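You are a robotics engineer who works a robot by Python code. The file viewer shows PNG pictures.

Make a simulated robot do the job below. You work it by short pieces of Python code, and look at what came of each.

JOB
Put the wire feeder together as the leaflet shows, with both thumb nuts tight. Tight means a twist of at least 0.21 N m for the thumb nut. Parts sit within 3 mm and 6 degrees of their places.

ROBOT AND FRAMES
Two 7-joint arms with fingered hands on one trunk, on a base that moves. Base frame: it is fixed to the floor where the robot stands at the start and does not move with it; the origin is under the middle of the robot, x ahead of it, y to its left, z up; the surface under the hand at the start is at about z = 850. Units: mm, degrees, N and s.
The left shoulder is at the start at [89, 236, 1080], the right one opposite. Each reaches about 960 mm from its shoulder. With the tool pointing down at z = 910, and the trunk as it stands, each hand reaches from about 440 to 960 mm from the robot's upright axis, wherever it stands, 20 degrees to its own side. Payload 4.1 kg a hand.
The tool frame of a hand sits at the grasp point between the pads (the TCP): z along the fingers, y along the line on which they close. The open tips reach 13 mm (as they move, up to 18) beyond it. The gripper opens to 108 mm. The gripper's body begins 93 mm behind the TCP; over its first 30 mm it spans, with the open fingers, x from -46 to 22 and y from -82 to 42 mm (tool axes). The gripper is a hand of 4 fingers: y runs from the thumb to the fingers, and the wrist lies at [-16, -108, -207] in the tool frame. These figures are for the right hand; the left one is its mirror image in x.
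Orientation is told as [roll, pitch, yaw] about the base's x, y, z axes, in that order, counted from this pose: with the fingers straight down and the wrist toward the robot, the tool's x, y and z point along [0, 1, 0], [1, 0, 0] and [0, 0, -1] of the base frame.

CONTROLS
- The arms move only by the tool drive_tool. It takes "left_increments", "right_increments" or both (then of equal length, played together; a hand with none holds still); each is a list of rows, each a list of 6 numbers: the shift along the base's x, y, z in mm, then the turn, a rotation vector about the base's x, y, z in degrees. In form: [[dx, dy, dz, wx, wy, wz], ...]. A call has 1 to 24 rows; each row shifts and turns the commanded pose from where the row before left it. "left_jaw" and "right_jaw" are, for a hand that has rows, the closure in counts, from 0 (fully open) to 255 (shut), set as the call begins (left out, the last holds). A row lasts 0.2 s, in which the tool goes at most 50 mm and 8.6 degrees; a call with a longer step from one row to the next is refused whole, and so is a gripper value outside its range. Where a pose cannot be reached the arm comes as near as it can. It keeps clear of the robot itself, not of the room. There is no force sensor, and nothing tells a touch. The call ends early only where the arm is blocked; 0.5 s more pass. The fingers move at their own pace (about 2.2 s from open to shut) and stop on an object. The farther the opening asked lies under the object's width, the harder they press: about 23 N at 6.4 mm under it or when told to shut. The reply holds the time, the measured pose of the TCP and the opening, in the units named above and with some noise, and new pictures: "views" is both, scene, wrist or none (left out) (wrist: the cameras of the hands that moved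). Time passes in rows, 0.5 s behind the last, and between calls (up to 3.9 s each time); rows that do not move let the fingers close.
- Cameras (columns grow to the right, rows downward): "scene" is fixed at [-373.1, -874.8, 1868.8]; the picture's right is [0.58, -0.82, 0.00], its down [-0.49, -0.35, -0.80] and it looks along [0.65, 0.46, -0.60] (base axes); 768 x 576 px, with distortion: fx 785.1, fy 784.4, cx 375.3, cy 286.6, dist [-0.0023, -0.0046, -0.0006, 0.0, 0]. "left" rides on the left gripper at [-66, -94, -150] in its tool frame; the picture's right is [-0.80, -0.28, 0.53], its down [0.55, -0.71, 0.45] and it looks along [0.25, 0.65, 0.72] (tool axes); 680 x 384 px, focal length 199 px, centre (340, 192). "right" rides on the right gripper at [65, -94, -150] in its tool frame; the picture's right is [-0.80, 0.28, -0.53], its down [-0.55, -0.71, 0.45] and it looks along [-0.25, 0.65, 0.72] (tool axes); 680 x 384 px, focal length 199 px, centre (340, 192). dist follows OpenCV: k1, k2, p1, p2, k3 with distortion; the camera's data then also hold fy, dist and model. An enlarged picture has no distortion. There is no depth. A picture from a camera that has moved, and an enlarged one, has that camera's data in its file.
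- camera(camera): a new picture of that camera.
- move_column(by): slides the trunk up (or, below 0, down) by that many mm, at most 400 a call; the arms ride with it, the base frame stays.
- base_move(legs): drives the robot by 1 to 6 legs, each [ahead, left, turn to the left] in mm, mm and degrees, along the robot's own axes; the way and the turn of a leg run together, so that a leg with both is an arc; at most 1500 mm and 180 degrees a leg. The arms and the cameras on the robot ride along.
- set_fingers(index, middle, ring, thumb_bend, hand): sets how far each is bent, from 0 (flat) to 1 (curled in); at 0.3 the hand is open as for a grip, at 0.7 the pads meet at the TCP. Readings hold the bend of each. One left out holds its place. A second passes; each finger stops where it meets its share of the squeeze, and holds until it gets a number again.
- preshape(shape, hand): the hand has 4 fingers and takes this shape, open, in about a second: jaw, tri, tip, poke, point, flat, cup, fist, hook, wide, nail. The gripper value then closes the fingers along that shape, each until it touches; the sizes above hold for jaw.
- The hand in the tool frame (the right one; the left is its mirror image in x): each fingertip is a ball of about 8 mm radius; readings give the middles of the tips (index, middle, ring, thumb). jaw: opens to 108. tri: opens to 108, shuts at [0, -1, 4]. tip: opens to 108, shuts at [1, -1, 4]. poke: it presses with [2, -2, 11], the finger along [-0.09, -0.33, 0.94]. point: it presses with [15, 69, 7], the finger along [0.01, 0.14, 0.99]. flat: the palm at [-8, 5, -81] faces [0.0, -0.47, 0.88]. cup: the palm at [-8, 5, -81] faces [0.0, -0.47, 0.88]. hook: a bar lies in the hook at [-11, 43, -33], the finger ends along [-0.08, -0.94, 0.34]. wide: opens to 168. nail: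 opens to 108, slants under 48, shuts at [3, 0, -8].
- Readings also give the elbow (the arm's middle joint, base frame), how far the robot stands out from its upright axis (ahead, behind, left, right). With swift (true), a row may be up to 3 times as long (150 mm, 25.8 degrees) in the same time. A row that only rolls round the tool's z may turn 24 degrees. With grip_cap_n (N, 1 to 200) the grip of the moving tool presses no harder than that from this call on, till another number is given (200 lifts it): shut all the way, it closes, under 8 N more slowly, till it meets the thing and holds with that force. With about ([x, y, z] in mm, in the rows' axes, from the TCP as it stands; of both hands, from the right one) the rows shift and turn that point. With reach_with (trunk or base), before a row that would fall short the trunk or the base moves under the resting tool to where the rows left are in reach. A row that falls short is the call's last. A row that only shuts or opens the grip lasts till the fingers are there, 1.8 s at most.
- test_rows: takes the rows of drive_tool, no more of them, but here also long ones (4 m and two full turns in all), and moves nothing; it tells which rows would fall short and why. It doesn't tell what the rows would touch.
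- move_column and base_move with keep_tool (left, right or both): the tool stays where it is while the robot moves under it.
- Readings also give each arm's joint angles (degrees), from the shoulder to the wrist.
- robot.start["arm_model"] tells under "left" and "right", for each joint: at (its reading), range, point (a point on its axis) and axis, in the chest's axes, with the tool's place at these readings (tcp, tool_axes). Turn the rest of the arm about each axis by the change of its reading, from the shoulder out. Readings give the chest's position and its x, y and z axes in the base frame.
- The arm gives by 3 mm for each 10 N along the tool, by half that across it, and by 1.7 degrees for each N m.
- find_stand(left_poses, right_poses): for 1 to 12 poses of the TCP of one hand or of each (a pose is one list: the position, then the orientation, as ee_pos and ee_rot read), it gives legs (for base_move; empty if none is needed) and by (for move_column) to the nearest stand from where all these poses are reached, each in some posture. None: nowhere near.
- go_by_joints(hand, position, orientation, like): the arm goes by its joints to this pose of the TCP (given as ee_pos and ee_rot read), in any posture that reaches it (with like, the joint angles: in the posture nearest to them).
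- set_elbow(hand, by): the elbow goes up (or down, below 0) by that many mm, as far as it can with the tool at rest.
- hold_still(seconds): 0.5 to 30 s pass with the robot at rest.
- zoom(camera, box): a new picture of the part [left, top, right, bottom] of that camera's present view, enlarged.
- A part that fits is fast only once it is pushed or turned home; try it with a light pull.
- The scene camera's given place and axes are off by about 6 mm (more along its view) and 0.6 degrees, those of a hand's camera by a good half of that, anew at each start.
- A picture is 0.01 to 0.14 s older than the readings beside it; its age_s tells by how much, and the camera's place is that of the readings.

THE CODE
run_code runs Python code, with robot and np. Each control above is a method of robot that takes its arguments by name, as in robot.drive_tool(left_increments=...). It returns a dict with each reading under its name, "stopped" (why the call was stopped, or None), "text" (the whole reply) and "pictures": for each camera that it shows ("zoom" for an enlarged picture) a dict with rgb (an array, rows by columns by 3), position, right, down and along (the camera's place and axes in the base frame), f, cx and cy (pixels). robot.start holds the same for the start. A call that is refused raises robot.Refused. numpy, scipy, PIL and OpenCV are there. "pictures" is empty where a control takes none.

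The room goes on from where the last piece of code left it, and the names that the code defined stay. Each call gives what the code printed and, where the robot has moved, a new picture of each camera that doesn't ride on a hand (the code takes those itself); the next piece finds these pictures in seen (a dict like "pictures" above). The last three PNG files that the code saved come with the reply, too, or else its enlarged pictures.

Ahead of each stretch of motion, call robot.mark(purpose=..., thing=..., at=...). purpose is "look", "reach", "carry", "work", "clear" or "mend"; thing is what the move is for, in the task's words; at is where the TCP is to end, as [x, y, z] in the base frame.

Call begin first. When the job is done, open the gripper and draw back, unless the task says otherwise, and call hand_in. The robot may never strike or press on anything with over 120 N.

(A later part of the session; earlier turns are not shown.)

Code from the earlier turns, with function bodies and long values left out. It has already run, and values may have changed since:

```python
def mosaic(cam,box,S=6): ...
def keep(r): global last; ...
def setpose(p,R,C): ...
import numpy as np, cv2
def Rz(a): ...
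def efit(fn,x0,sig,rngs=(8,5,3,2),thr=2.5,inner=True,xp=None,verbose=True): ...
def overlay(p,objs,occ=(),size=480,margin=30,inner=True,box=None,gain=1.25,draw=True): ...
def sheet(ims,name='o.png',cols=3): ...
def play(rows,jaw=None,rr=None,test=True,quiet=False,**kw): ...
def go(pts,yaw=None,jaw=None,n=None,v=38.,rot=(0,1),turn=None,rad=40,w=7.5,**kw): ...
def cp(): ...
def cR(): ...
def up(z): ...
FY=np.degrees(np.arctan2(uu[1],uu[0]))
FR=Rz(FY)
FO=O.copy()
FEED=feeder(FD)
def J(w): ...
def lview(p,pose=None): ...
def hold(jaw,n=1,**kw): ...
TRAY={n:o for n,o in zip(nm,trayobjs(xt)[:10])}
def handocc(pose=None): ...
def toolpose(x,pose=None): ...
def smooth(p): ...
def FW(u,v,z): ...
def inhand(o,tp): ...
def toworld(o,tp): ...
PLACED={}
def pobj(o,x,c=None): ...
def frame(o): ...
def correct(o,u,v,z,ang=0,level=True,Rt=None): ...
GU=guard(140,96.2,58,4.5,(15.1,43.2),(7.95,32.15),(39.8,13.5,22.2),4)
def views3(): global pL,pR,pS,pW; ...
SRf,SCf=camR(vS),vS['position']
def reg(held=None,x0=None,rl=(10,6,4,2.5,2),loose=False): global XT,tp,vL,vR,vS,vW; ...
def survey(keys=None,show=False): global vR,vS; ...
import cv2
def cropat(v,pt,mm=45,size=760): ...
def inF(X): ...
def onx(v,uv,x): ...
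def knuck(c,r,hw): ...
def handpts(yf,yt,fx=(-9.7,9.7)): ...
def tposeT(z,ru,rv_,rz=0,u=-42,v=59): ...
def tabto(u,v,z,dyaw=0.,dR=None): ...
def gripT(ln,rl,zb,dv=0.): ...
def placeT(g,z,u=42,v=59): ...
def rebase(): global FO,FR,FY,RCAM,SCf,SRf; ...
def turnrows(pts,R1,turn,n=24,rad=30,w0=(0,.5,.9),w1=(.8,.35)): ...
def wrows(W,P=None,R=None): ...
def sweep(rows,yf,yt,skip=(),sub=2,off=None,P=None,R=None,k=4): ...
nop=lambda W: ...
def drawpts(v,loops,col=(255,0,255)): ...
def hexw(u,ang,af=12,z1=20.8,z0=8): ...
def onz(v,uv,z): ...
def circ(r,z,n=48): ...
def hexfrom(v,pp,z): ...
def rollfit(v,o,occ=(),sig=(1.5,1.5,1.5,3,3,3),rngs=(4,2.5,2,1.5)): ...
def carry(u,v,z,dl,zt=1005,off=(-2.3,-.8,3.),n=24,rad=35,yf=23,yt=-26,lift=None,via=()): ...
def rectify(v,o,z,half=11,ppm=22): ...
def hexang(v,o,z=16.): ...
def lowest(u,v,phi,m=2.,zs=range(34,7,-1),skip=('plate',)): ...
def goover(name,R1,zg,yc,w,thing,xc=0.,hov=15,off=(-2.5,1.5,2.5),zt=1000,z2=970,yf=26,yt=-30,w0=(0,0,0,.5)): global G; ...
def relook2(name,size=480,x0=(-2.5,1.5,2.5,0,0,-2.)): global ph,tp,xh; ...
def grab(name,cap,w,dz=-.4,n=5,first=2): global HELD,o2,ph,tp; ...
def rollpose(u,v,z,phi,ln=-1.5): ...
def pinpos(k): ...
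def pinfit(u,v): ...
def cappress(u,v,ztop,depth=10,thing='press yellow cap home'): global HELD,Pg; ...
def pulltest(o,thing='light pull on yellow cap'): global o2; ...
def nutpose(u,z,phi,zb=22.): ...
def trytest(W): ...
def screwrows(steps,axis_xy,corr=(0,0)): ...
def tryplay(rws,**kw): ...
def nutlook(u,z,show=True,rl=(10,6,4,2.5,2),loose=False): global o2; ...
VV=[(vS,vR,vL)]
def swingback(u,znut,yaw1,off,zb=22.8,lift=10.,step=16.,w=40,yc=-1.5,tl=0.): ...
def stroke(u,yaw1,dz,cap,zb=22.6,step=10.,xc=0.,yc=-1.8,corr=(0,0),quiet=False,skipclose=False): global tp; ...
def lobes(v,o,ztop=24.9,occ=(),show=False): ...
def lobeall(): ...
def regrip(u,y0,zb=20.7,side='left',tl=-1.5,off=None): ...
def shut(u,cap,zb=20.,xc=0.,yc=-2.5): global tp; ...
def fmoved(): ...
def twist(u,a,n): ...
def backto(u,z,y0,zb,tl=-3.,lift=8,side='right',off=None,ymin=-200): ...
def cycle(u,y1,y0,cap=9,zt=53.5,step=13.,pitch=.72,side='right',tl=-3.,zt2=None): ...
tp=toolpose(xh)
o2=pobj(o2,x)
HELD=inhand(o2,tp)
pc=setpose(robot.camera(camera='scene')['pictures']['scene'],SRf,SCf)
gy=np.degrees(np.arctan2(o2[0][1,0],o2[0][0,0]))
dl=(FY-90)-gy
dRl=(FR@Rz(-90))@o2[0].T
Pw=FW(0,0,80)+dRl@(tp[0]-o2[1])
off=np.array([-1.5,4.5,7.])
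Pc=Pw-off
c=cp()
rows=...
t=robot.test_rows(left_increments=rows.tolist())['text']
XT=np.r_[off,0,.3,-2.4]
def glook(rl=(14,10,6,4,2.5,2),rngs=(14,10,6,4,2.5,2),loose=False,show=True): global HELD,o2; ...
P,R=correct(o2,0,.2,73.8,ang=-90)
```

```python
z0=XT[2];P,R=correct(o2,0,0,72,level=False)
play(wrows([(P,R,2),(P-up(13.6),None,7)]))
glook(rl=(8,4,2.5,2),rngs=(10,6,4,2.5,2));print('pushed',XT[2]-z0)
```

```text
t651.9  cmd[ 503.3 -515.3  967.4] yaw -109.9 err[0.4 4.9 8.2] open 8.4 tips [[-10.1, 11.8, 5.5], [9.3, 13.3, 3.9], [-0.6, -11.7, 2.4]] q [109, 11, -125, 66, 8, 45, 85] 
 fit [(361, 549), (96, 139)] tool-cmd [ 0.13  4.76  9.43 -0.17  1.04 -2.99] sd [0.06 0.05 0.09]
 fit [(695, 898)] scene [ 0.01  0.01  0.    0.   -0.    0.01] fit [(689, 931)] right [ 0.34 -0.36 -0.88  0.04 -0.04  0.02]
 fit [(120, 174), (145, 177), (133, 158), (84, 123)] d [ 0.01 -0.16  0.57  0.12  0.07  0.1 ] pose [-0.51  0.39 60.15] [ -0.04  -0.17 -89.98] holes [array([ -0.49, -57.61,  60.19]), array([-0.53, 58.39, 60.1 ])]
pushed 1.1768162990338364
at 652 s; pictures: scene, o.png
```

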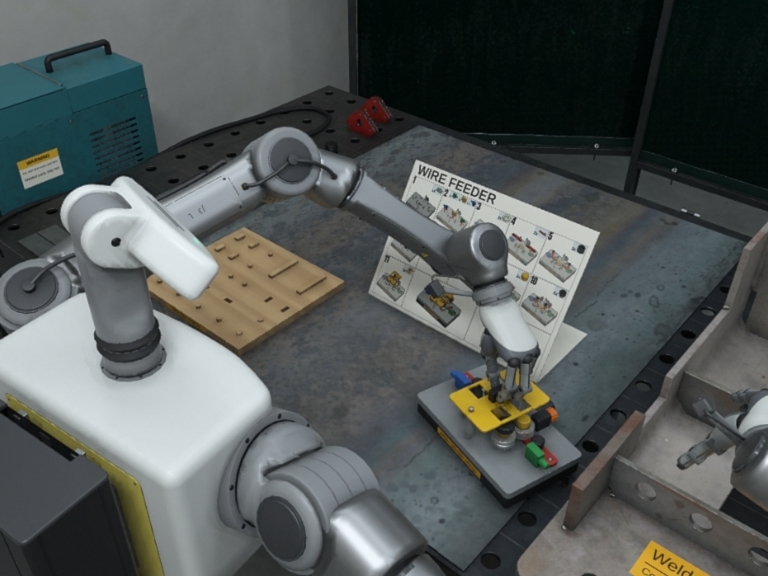

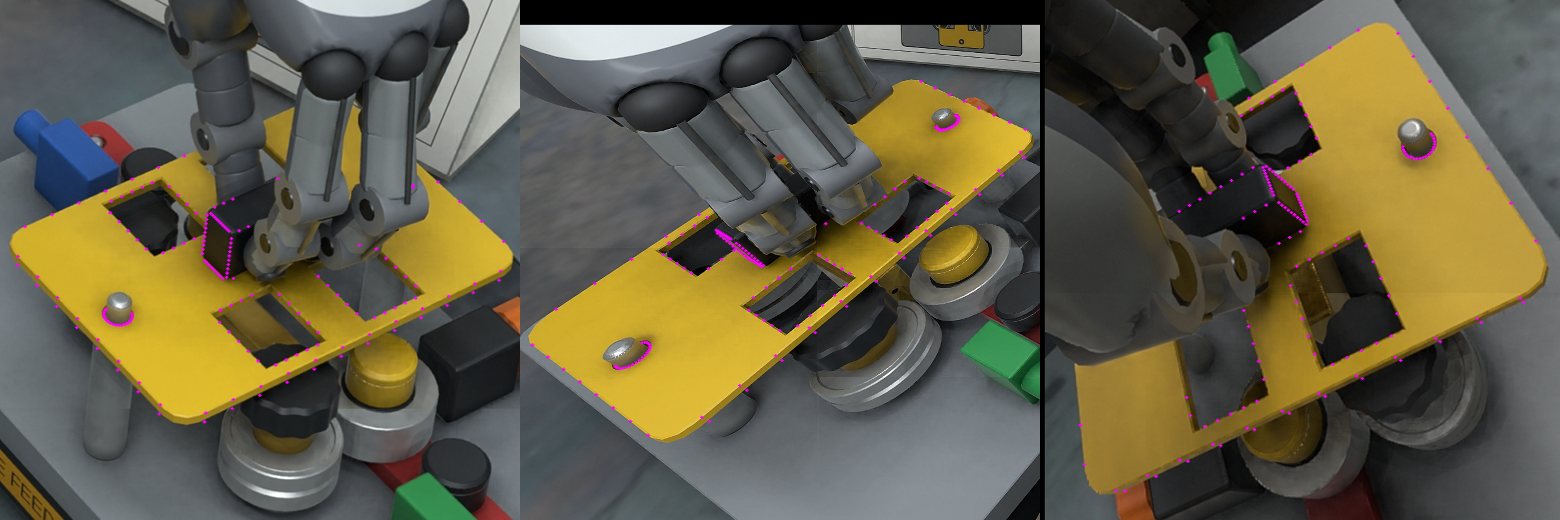

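```python
robot.mark(purpose='work',thing='press yellow guard home and try it',at=(tp[0]).round().tolist())
play([[0,0,0,0,0,0]]+[[0,0,-2.1,0,0,0]]*4+[[0,0,0,0,0,0]],jaw=255,grip_cap_n=200)
print('reading z - cmd',last['left_ee_pos'][2]-cp()[2])
play([[0,0,4.7,0,0,0]]*2,quiet=True)
hold(255,n=1,grip_cap_n=3,quiet=True)
play([[0,0,2.5,0,0,0]]*2)
gs=o2;HELD=None;o2=(gs[0],gs[1]+up(2),gs[2]);XT[2]=z0
glook(rl=(8,4,2.5,2),rngs=(16,10,6,4,2.5,2),loose=True);print(inhand(o2,tp)[1])
```

```text
t653.6  cmd[ 503.3 -515.3  959. ] yaw -109.9 err[-0.   3.6 15.1] open 8.3 tips [[-11.3, 11.4, 4.6], [10.7, 12.6, 2.5], [-1.0, -12.9, 3.3]] q [108, 11, -125, 65, 8, 45, 85] 
reading z - cmd 15.06770051831893
t656.1  cmd[ 503.3 -515.3  973.4] yaw -109.9 err[-0.4  4.4  7.3] open 8.9 tips [[-10.0, 12.9, 4.5], [8.9, 13.8, 4.2], [-0.2, -12.3, 2.9]] q [109, 12, -125, 66, 7, 45, 85] 
 fit [(442, 970), (147, 450)] tool-cmd [-0.42  4.62  8.25 -0.11  1.03 -3.01] sd [0.06 0.05 0.09]
 fit [(796, 1318)] scene [-0.02 -0.01  0.    0.01  0.01  0.01] fit [(755, 1348)] right [ 0.54 -0.35 -0.68  0.12 -0.04 -0.01]
 fit [(123, 176), (126, 179), (129, 158), (74, 123)] d [-0.05 -0.28  1.91  1.4  -0.36 -0.05] pose [-0.49  0.35 64.06] [  1.35  -0.53 -90.02] holes [array([ -0.51, -57.63,  62.69]), array([-0.47, 58.33, 65.43])]
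[-0.11 -0.81 16.45]
at 656 s; pictures: scene, o.png
```

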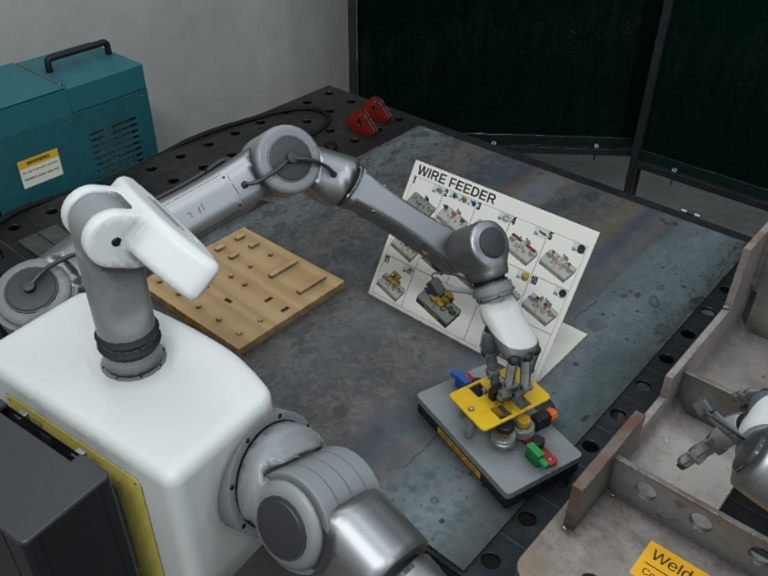

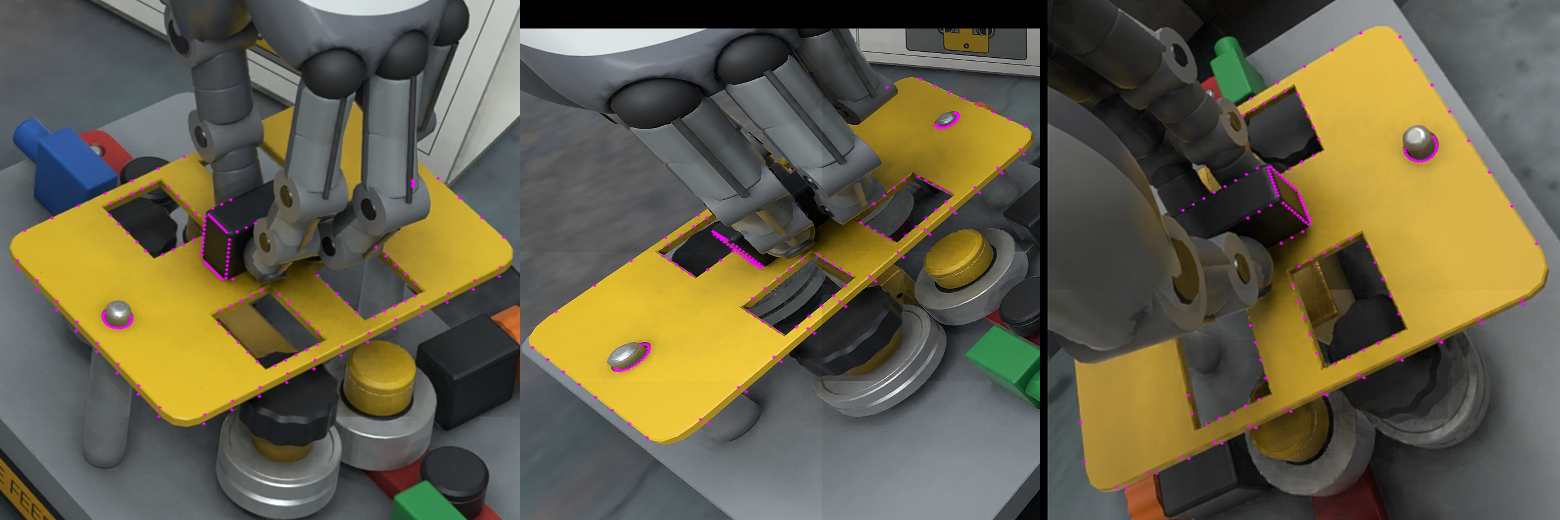

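```python
def gpt(p): return o2[1]+o2[0]@np.array(p,float)
ims=[]
for v,p in ((vW,(20,-43,0)),(vW,(0,-48,0)),(vR,(0,48,0)),(vS,(70,0,0))):
    c_=cropat(v,gpt(p),9,380);L=[]
    for z in (0,-3,-4,-5):
        if abs(p[1])>1: L.append(([gpt((p[0]+d,np.sign(p[1])*(48.1 if abs(p[1])>45 else 43.2) if not(p[1]==-43) else -43.2,z)) for d in (-3+z*.6,3+z*.6)],False))
        else: L.append(([gpt((70,d,z)) for d in (-3+z*.6,3+z*.6)],False))
    ims.append(drawpts(c_,L))
v0=VV[0][1];v1=VV[1][0]
for v in (VV[0][1],VV[1][1],VV[0][0],VV[1][0]):
    c_=cropat(v,FW(0,58,58),13,380)
    ims.append(drawpts(c_,[([FW(r*np.cos(t),58+r*np.sin(t),z) for t in np.linspace(0,2*np.pi,40)],False) for r,z in ((6.3,55.6),(4,55.6),(2.5,68))]))
sheet(ims,'k.png',cols=4)
```

```text
at 656 s; pictures: k.png
```

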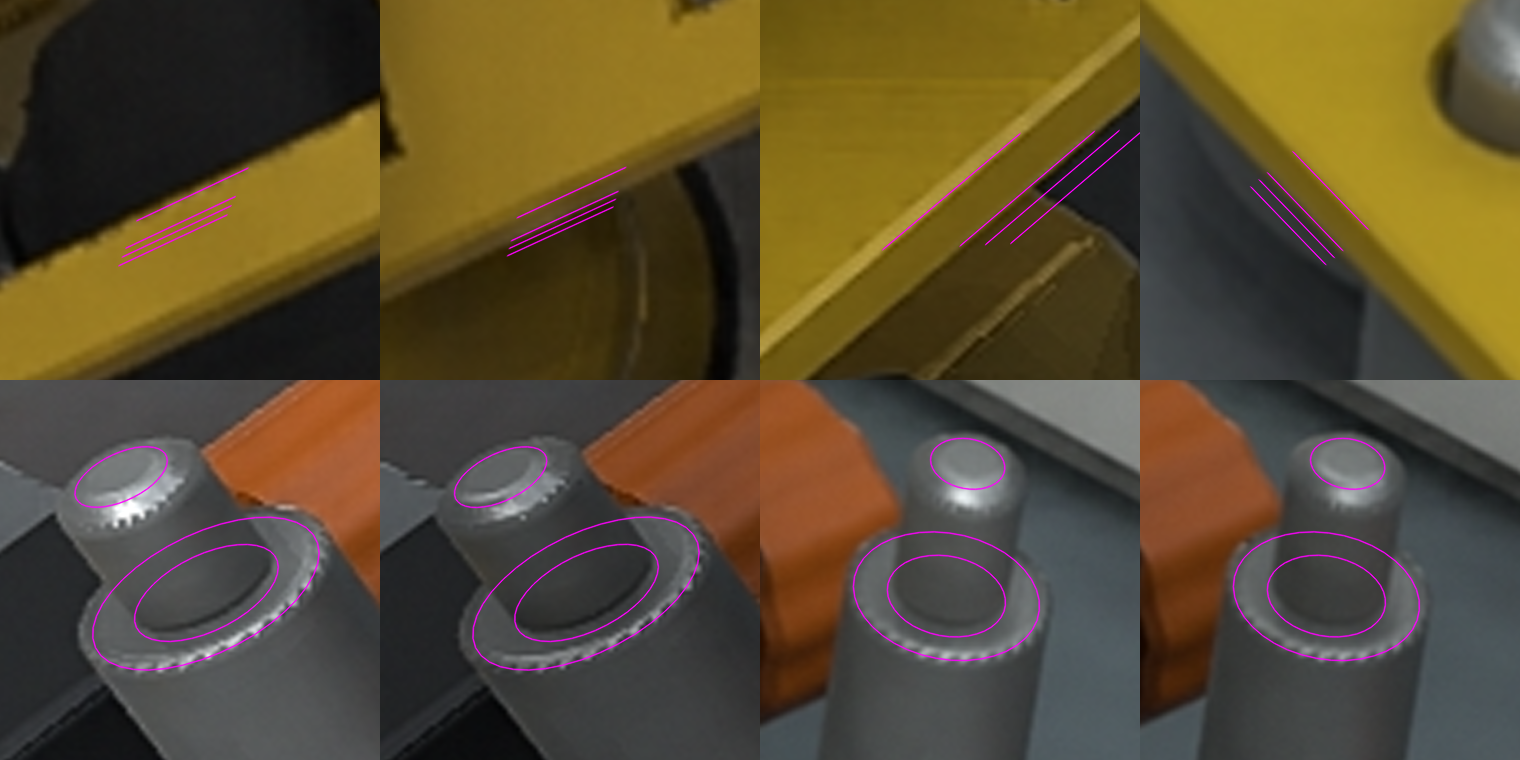

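```python
def fix(p):
    if p[0]=='seg' and p[1][2]==-4: return ('seg',p[1][:2]+(-3,),p[2][:2]+(-3,),p[3])
    if p[0]=='obox': return ('obox',p[1][:2]+(-3,),p[2])
    return p
GU=[fix(p) for p in GU];o2=(o2[0],o2[1],GU)
zs=cp()[2]-4.6   # command at which the guard just rests on the shoulders
play([[0,0,0,0,0,0],[0,0,-2.5,0,0,0],[0,0,-2.5,0,0,0]]+[[0,0,-2.7,0,0,0]]*6+[[0,0,0,0,0,0]],jaw=255,grip_cap_n=200)
print('deflection',last['left_ee_pos'][2]-cp()[2]-7.2,last['stopped'])
play([[0,0,(zs-cp()[2])/4,0,0,0]]*4,quiet=True)
hold(255,n=1,grip_cap_n=3,quiet=True)
o2=(FR@Rz(-90),FW(-.3,.3,59.6),GU);glook(rl=(8,4,2.5,2),rngs=(10,6,4,2.5,2),loose=True,show=False);print(inhand(o2,tp)[1]);gs=o2
play([[0,0,2,0,0,0]]*2)
o2=(gs[0],gs[1]+up(1.5),GU);glook(rl=(8,4,2.5,2),rngs=(16,10,6,4,2.5,2));print(inhand(o2,tp)[1])
```

```text
t658.6  cmd[ 503.3 -515.3  952.2] yaw -109.9 err[ 1.   3.9 21.5] open 8.4 tips [[-11.1, 11.5, 3.8], [11.1, 13.6, 2.5], [-1.2, -12.0, 3.2]] q [108, 11, -125, 65, 7, 46, 85] 
deflection 14.267700518319135 None
 fit [(436, 948), (127, 445)] tool-cmd [-0.01  4.86  8.89 -0.04  0.99 -2.95] sd [0.06 0.06 0.09]
 fit [(800, 1308)] scene [-0.02  0.01  0.04  0.   -0.   -0.01] fit [(790, 1334)] right [ 0.63 -0.34 -0.73  0.09 -0.05  0.02]
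 fit [(143, 181), (143, 180), (149, 167), (90, 126)] d [-0.43 -0.17  1.53 -0.44 -1.75  0.02] pose [-0.42  0.05 61.13] [ -0.44  -1.75 -89.99] holes [array([ -0.41, -57.95,  61.58]), array([-0.43, 58.05, 60.69])]
[-0.73 -0.33 15.46]
t661.5  cmd[ 503.3 -515.3  972.8] yaw -109.9 err[-0.2  5.   6.4] open 8.4 tips [[-10.3, 13.5, 5.5], [9.2, 13.4, 4.2], [0.5, -13.1, 4.3]] q [109, 12, -125, 66, 7, 45, 86] 
 fit [(437, 975), (135, 458)] tool-cmd [-0.51  5.1   8.69  0.01  1.07 -2.95] sd [0.07 0.06 0.09]
 fit [(809, 1317)] scene [-0.01 -0.01  0.    0.    0.    0.01] fit [(757, 1348)] right [ 0.69 -0.13 -0.63  0.12 -0.05 -0.01]
 fit [(145, 178), (141, 178), (138, 161), (84, 124)] d [-0.08 -0.33  1.68  0.48 -0.82  0.02] pose [-0.36 -0.19 64.31] [  0.04  -2.57 -89.97] holes [array([ -0.34, -58.19,  64.28]), array([-0.39, 57.81, 64.35])]
[-0.38 -0.26 16.07]
at 661 s; pictures: scene, o.png
```

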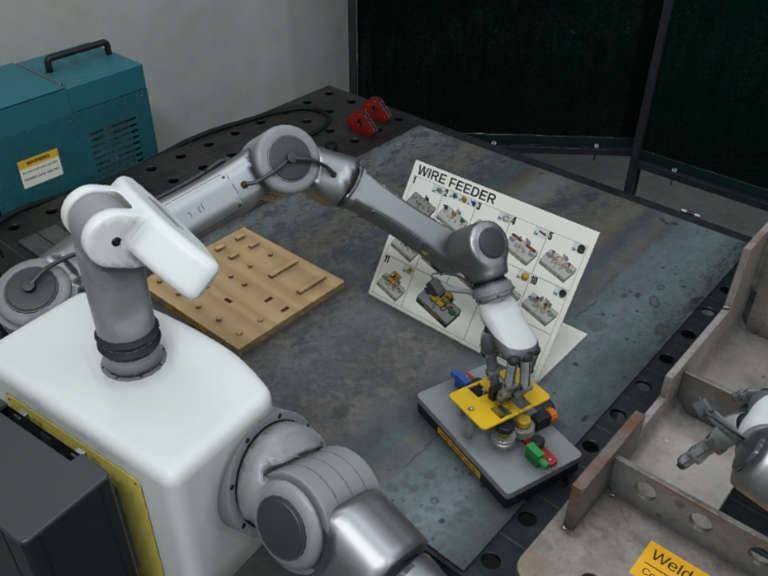

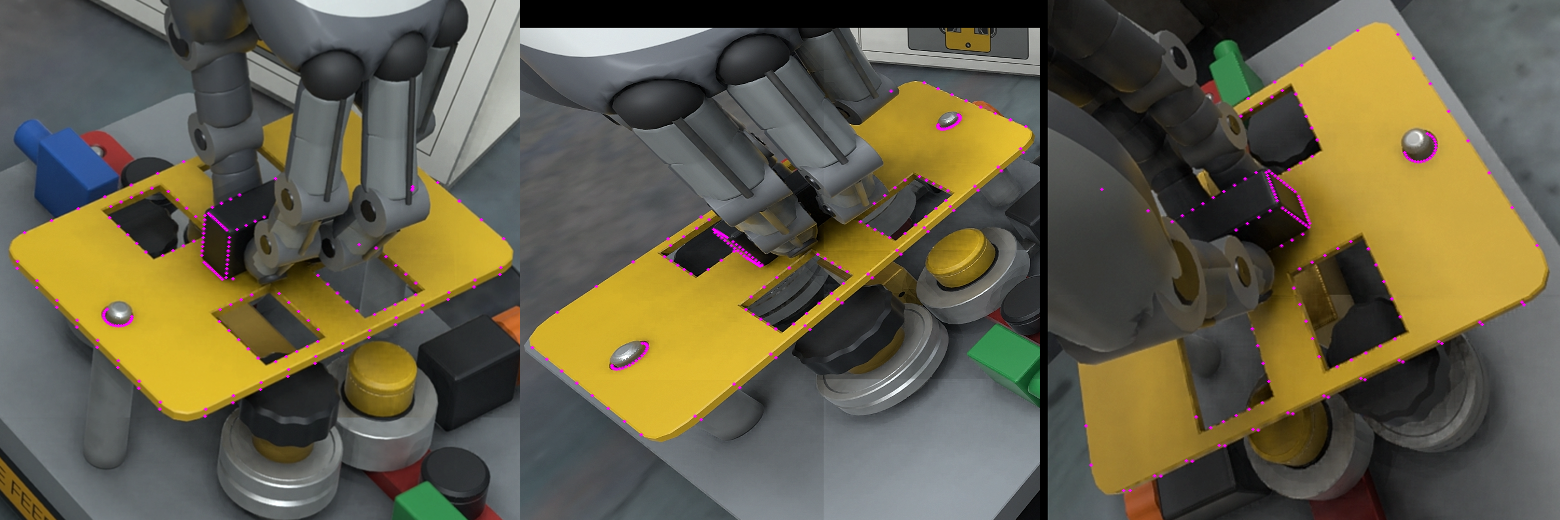

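```python
robot.mark(purpose='carry',thing='yellow guard back down on the posts',at=(tp[0]-up(5)).round().tolist())
play([[0,0,-2.8,0,0,0]]*2,quiet=True)
c=cp();E=np.array([515,-330,1075.])
robot.mark(purpose='clear',thing='yellow guard',at=(E+XT[:3]).round().tolist())
hold(J(34),n=1,grip_cap_n=200,quiet=True)
go([c+up(55),c+up(95)+[3,60,0],E],v=36,rad=30)
PLACED['guard']=(FR@Rz(-90),FW(-.2,0,59.5),GU);HELD=None
survey(show='raw')
```

```text
t666.4  cmd[ 515. -330. 1075.] yaw -109.9 err[0.9 4.4 6.8] open 32.4 tips [[-10.3, 24.0, 4.1], [9.0, 23.9, 3.8], [1.0, -24.6, 3.3]] q [115, 39, -126, 85, -1, 53, 83] 
 fit [(105, 123)] scene [ 0.1   0.06 -0.12 -0.02 -0.06 -0.03] fit [(107, 120)] right [ 0.65 -0.4  -0.82  0.05 -0.03  0.02]
feeder moved [ 0.27 -0.4  -0.54] [-0.   -0.08 -0.01]
 fit [(13, 13)] brass [0.76 0.34 0.6 ] [ 0.51 -0.6   0.13]
 fit [(74, 85), (39, 45)] blue [-95.65  -0.3    0.51] [  0.38  -0.45 179.54]
 fit [(100, 118), (85, 113)] green [96.33 -0.46  0.64] [-0.25 -0.2   0.49]
Traceback (most recent call last):
  File "code251", line 8, in <module>
    survey(show='raw')
    ~~~~~~^^^^^^^^^^^^
  File "code106", line 23, in survey
    x,sd=efit(lambda x:[(v,[pobj(o,x)],oc) for v in(vS,vR)],np.zeros(6),[1,1,1,1,1,0 if rnd else 1.5],rngs=(6,4,2.5,2));PLACED[k]=pobj(o,x);print(k,*frame(PLACED[k]))
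         ~~~~^^^^^^^^^^^^^^^^^^^^^^^^^^^^^^^^^^^^^^^^^^^^^^^^^^^^^^^^^^^^^^^^^^^^^^^^^^^^^^^^^^^^^^^^^^^^^^^^^^^^^^^^^^
ValueError: need at least one array to concatenate
at 666 s; pictures: scene, 5402_zoom.png, 5403_zoom.png, 5404_zoom.png
```

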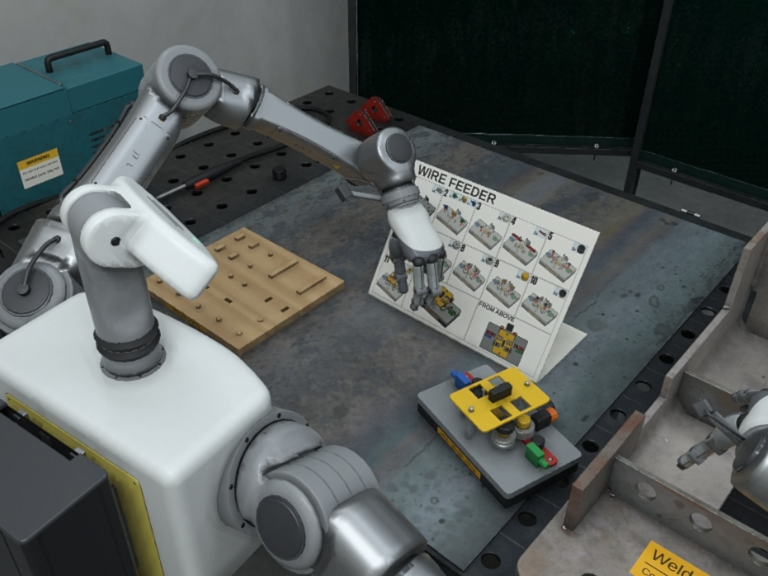

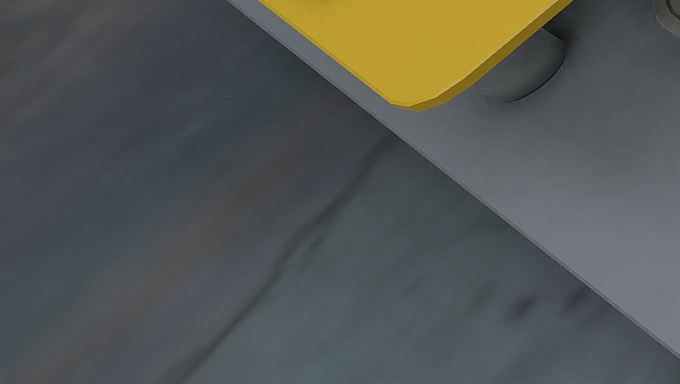

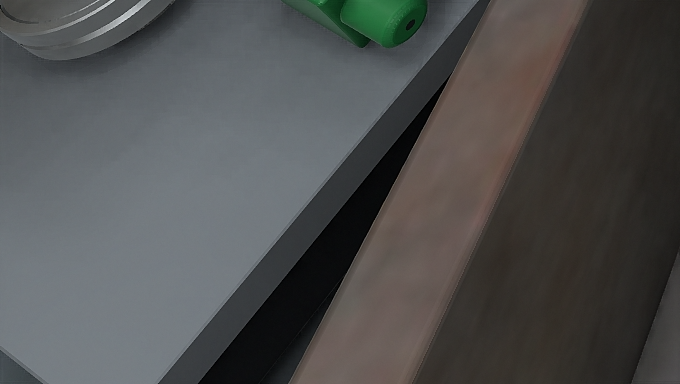

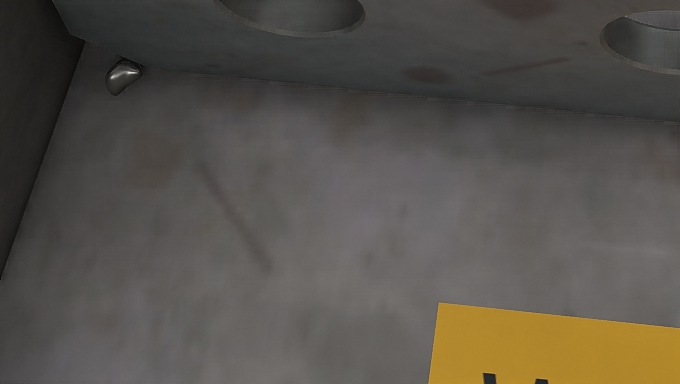

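```python
pW=smooth(mosaic('left',[200,60,440,260],5));st=[(FR,FO,FEED)]+list(PLACED.values())
XT,sd=efit(lambda x:[(lview(pW,toolpose(x)),st,[handocc(toolpose(x))])],XT,[3,3,3,.6,.6,.6],rngs=(14,10,6,4,2.5,2),xp=XT);tp=toolpose(XT);vW=lview(pW,tp);print(XT)
for k in PLACED:
    o=PLACED[k];oc=[(FR,FO,FEED),handocc(tp)]+[v for kk,v in PLACED.items() if kk!=k];rnd=o[2][0][0]=='cyl' and not k.startswith('arm')
    try:
        x,sd=efit(lambda x:[(v,[pobj(o,x)],oc) for v in(vS,vR,vW)],np.zeros(6),[1,1,1,1,1,0.01 if rnd else 1.5] if k!='guard' else [2,2,2,3,3,2],rngs=(6,4,2.5,2) if k!='guard' else (12,8,4,2.5,2),verbose=False);print(k,*frame(pobj(o,x)))
    except Exception as e: print(k,'hidden')
z1=robot.zoom(camera='scene',box=[465,295,555,375])['pictures']['zoom']['rgb']
ims=[cropat(v,FW(0,0,25),135,700)['rgb'] for v in (vS,vR,vW)]
sheet(ims[:2],'sv.png',cols=2);sheet([ims[2],cv2.resize(z1,(800,700))],'k.png',cols=2)
```

```text
fit [(500, 1118)] [-0.3   4.82  7.74 -0.19  0.92 -3.2 ]
brass [0.85 0.29 0.56] [ 0.47 -0.74  0.23]
blue [-95.63  -0.27   0.53] [  0.39  -0.43 179.71]
green [96.33 -0.46  0.66] [-0.23 -0.14  0.46]
spL hidden
spR [ 41.64 -18.94   0.37] [  0.08   0.52 114.85]
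armR [80.51 20.14  0.62] [ 0.32 -0.68  0.57]
armL [-79.69  20.04   0.43] [  0.03   0.35 179.15]
bcR [80.15 20.06  9.61] [-0.89 -1.18 -0.  ]
bcL [-79.61  19.74   8.48] [-0.87 -0.32 -0.03]
tL [-41.73  58.96   0.79] [ 1.11 -0.04 89.43]
tR [41.9  58.46  0.47] [-0.67  0.51 90.76]
drR [ 42.59 -20.29   8.46] [ 0.18 -1.53 59.68]
drL [-42.42 -19.96   8.49] [ 1.05  0.44 60.  ]
prR [42.39 19.58  8.29] [ 0.32 -1.08 -0.  ]
prL [-42.28  19.43   8.59] [ 1.09  0.49 -0.01]
ycR [41.68 19.75 24.41] [-0.08  0.03  0.  ]
ycL [-42.7   19.01  23.54] [-0.05 -0.05 -0.  ]
nL [-41.97 -20.07  24.13] [ 0.24 -0.4   0.  ]
nR [ 42.12 -20.04  24.3 ] [-0.12  0.19  0.  ]
guard [-0.54  0.38 60.07] [  0.02  -0.13 -90.  ]
at 666 s; pictures: sv.png, k.png
```

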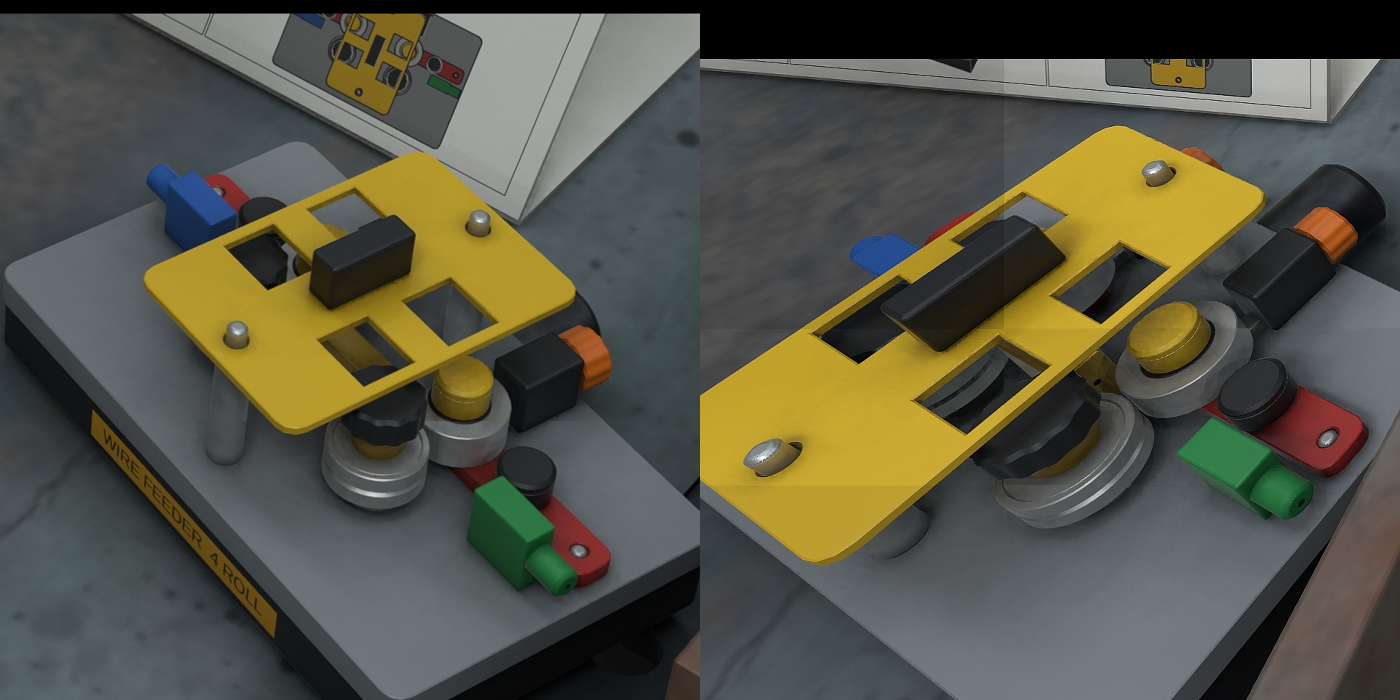

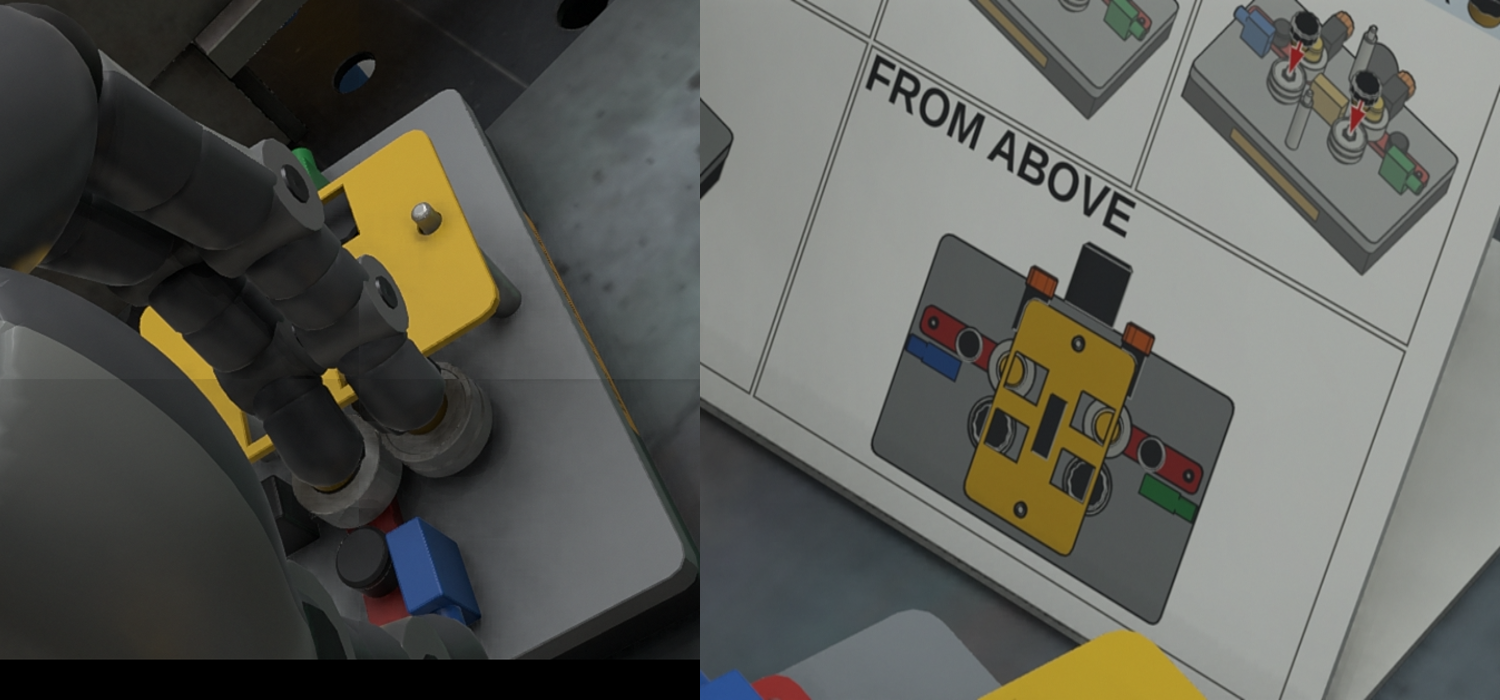

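```python
from PIL import Image
r = robot.camera(camera="scene")
print(r["text"][:1500])
Image.fromarray(r["pictures"]["scene"]["rgb"]).save("/tmp/final_scene.png")
r2 = robot.camera(camera="left")
Image.fromarray(r2["pictures"]["left"]["rgb"]).save("/tmp/final_left.png")
```

```text
taken
at 666 s; pictures: final_scene.png, final_left.png
```

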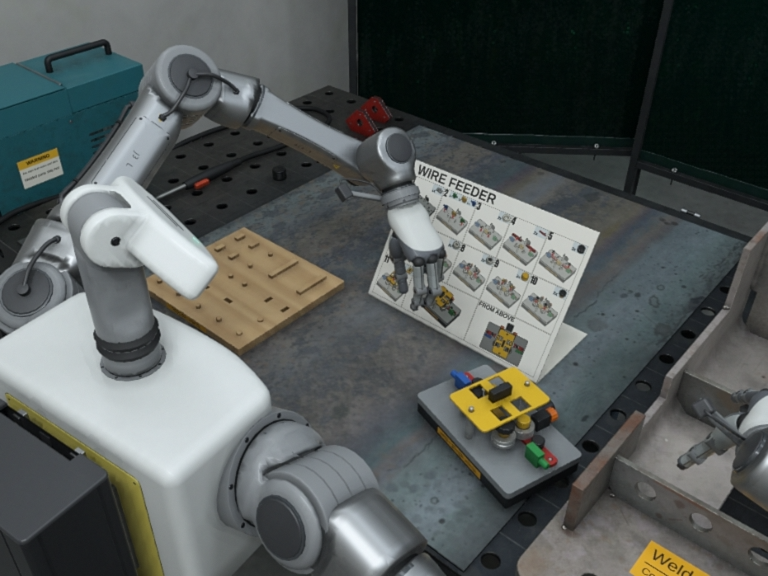

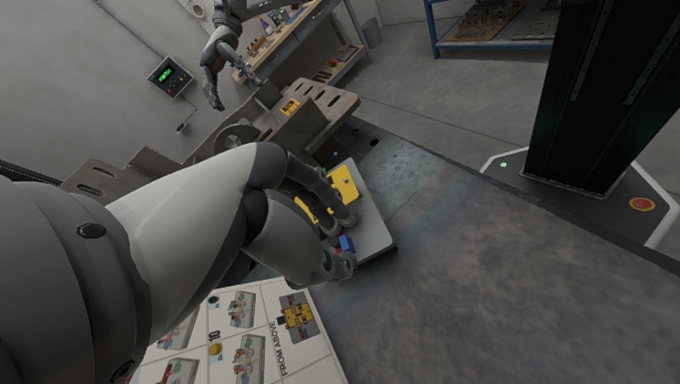

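Request:
hand_in()

```text
Handed in.
```

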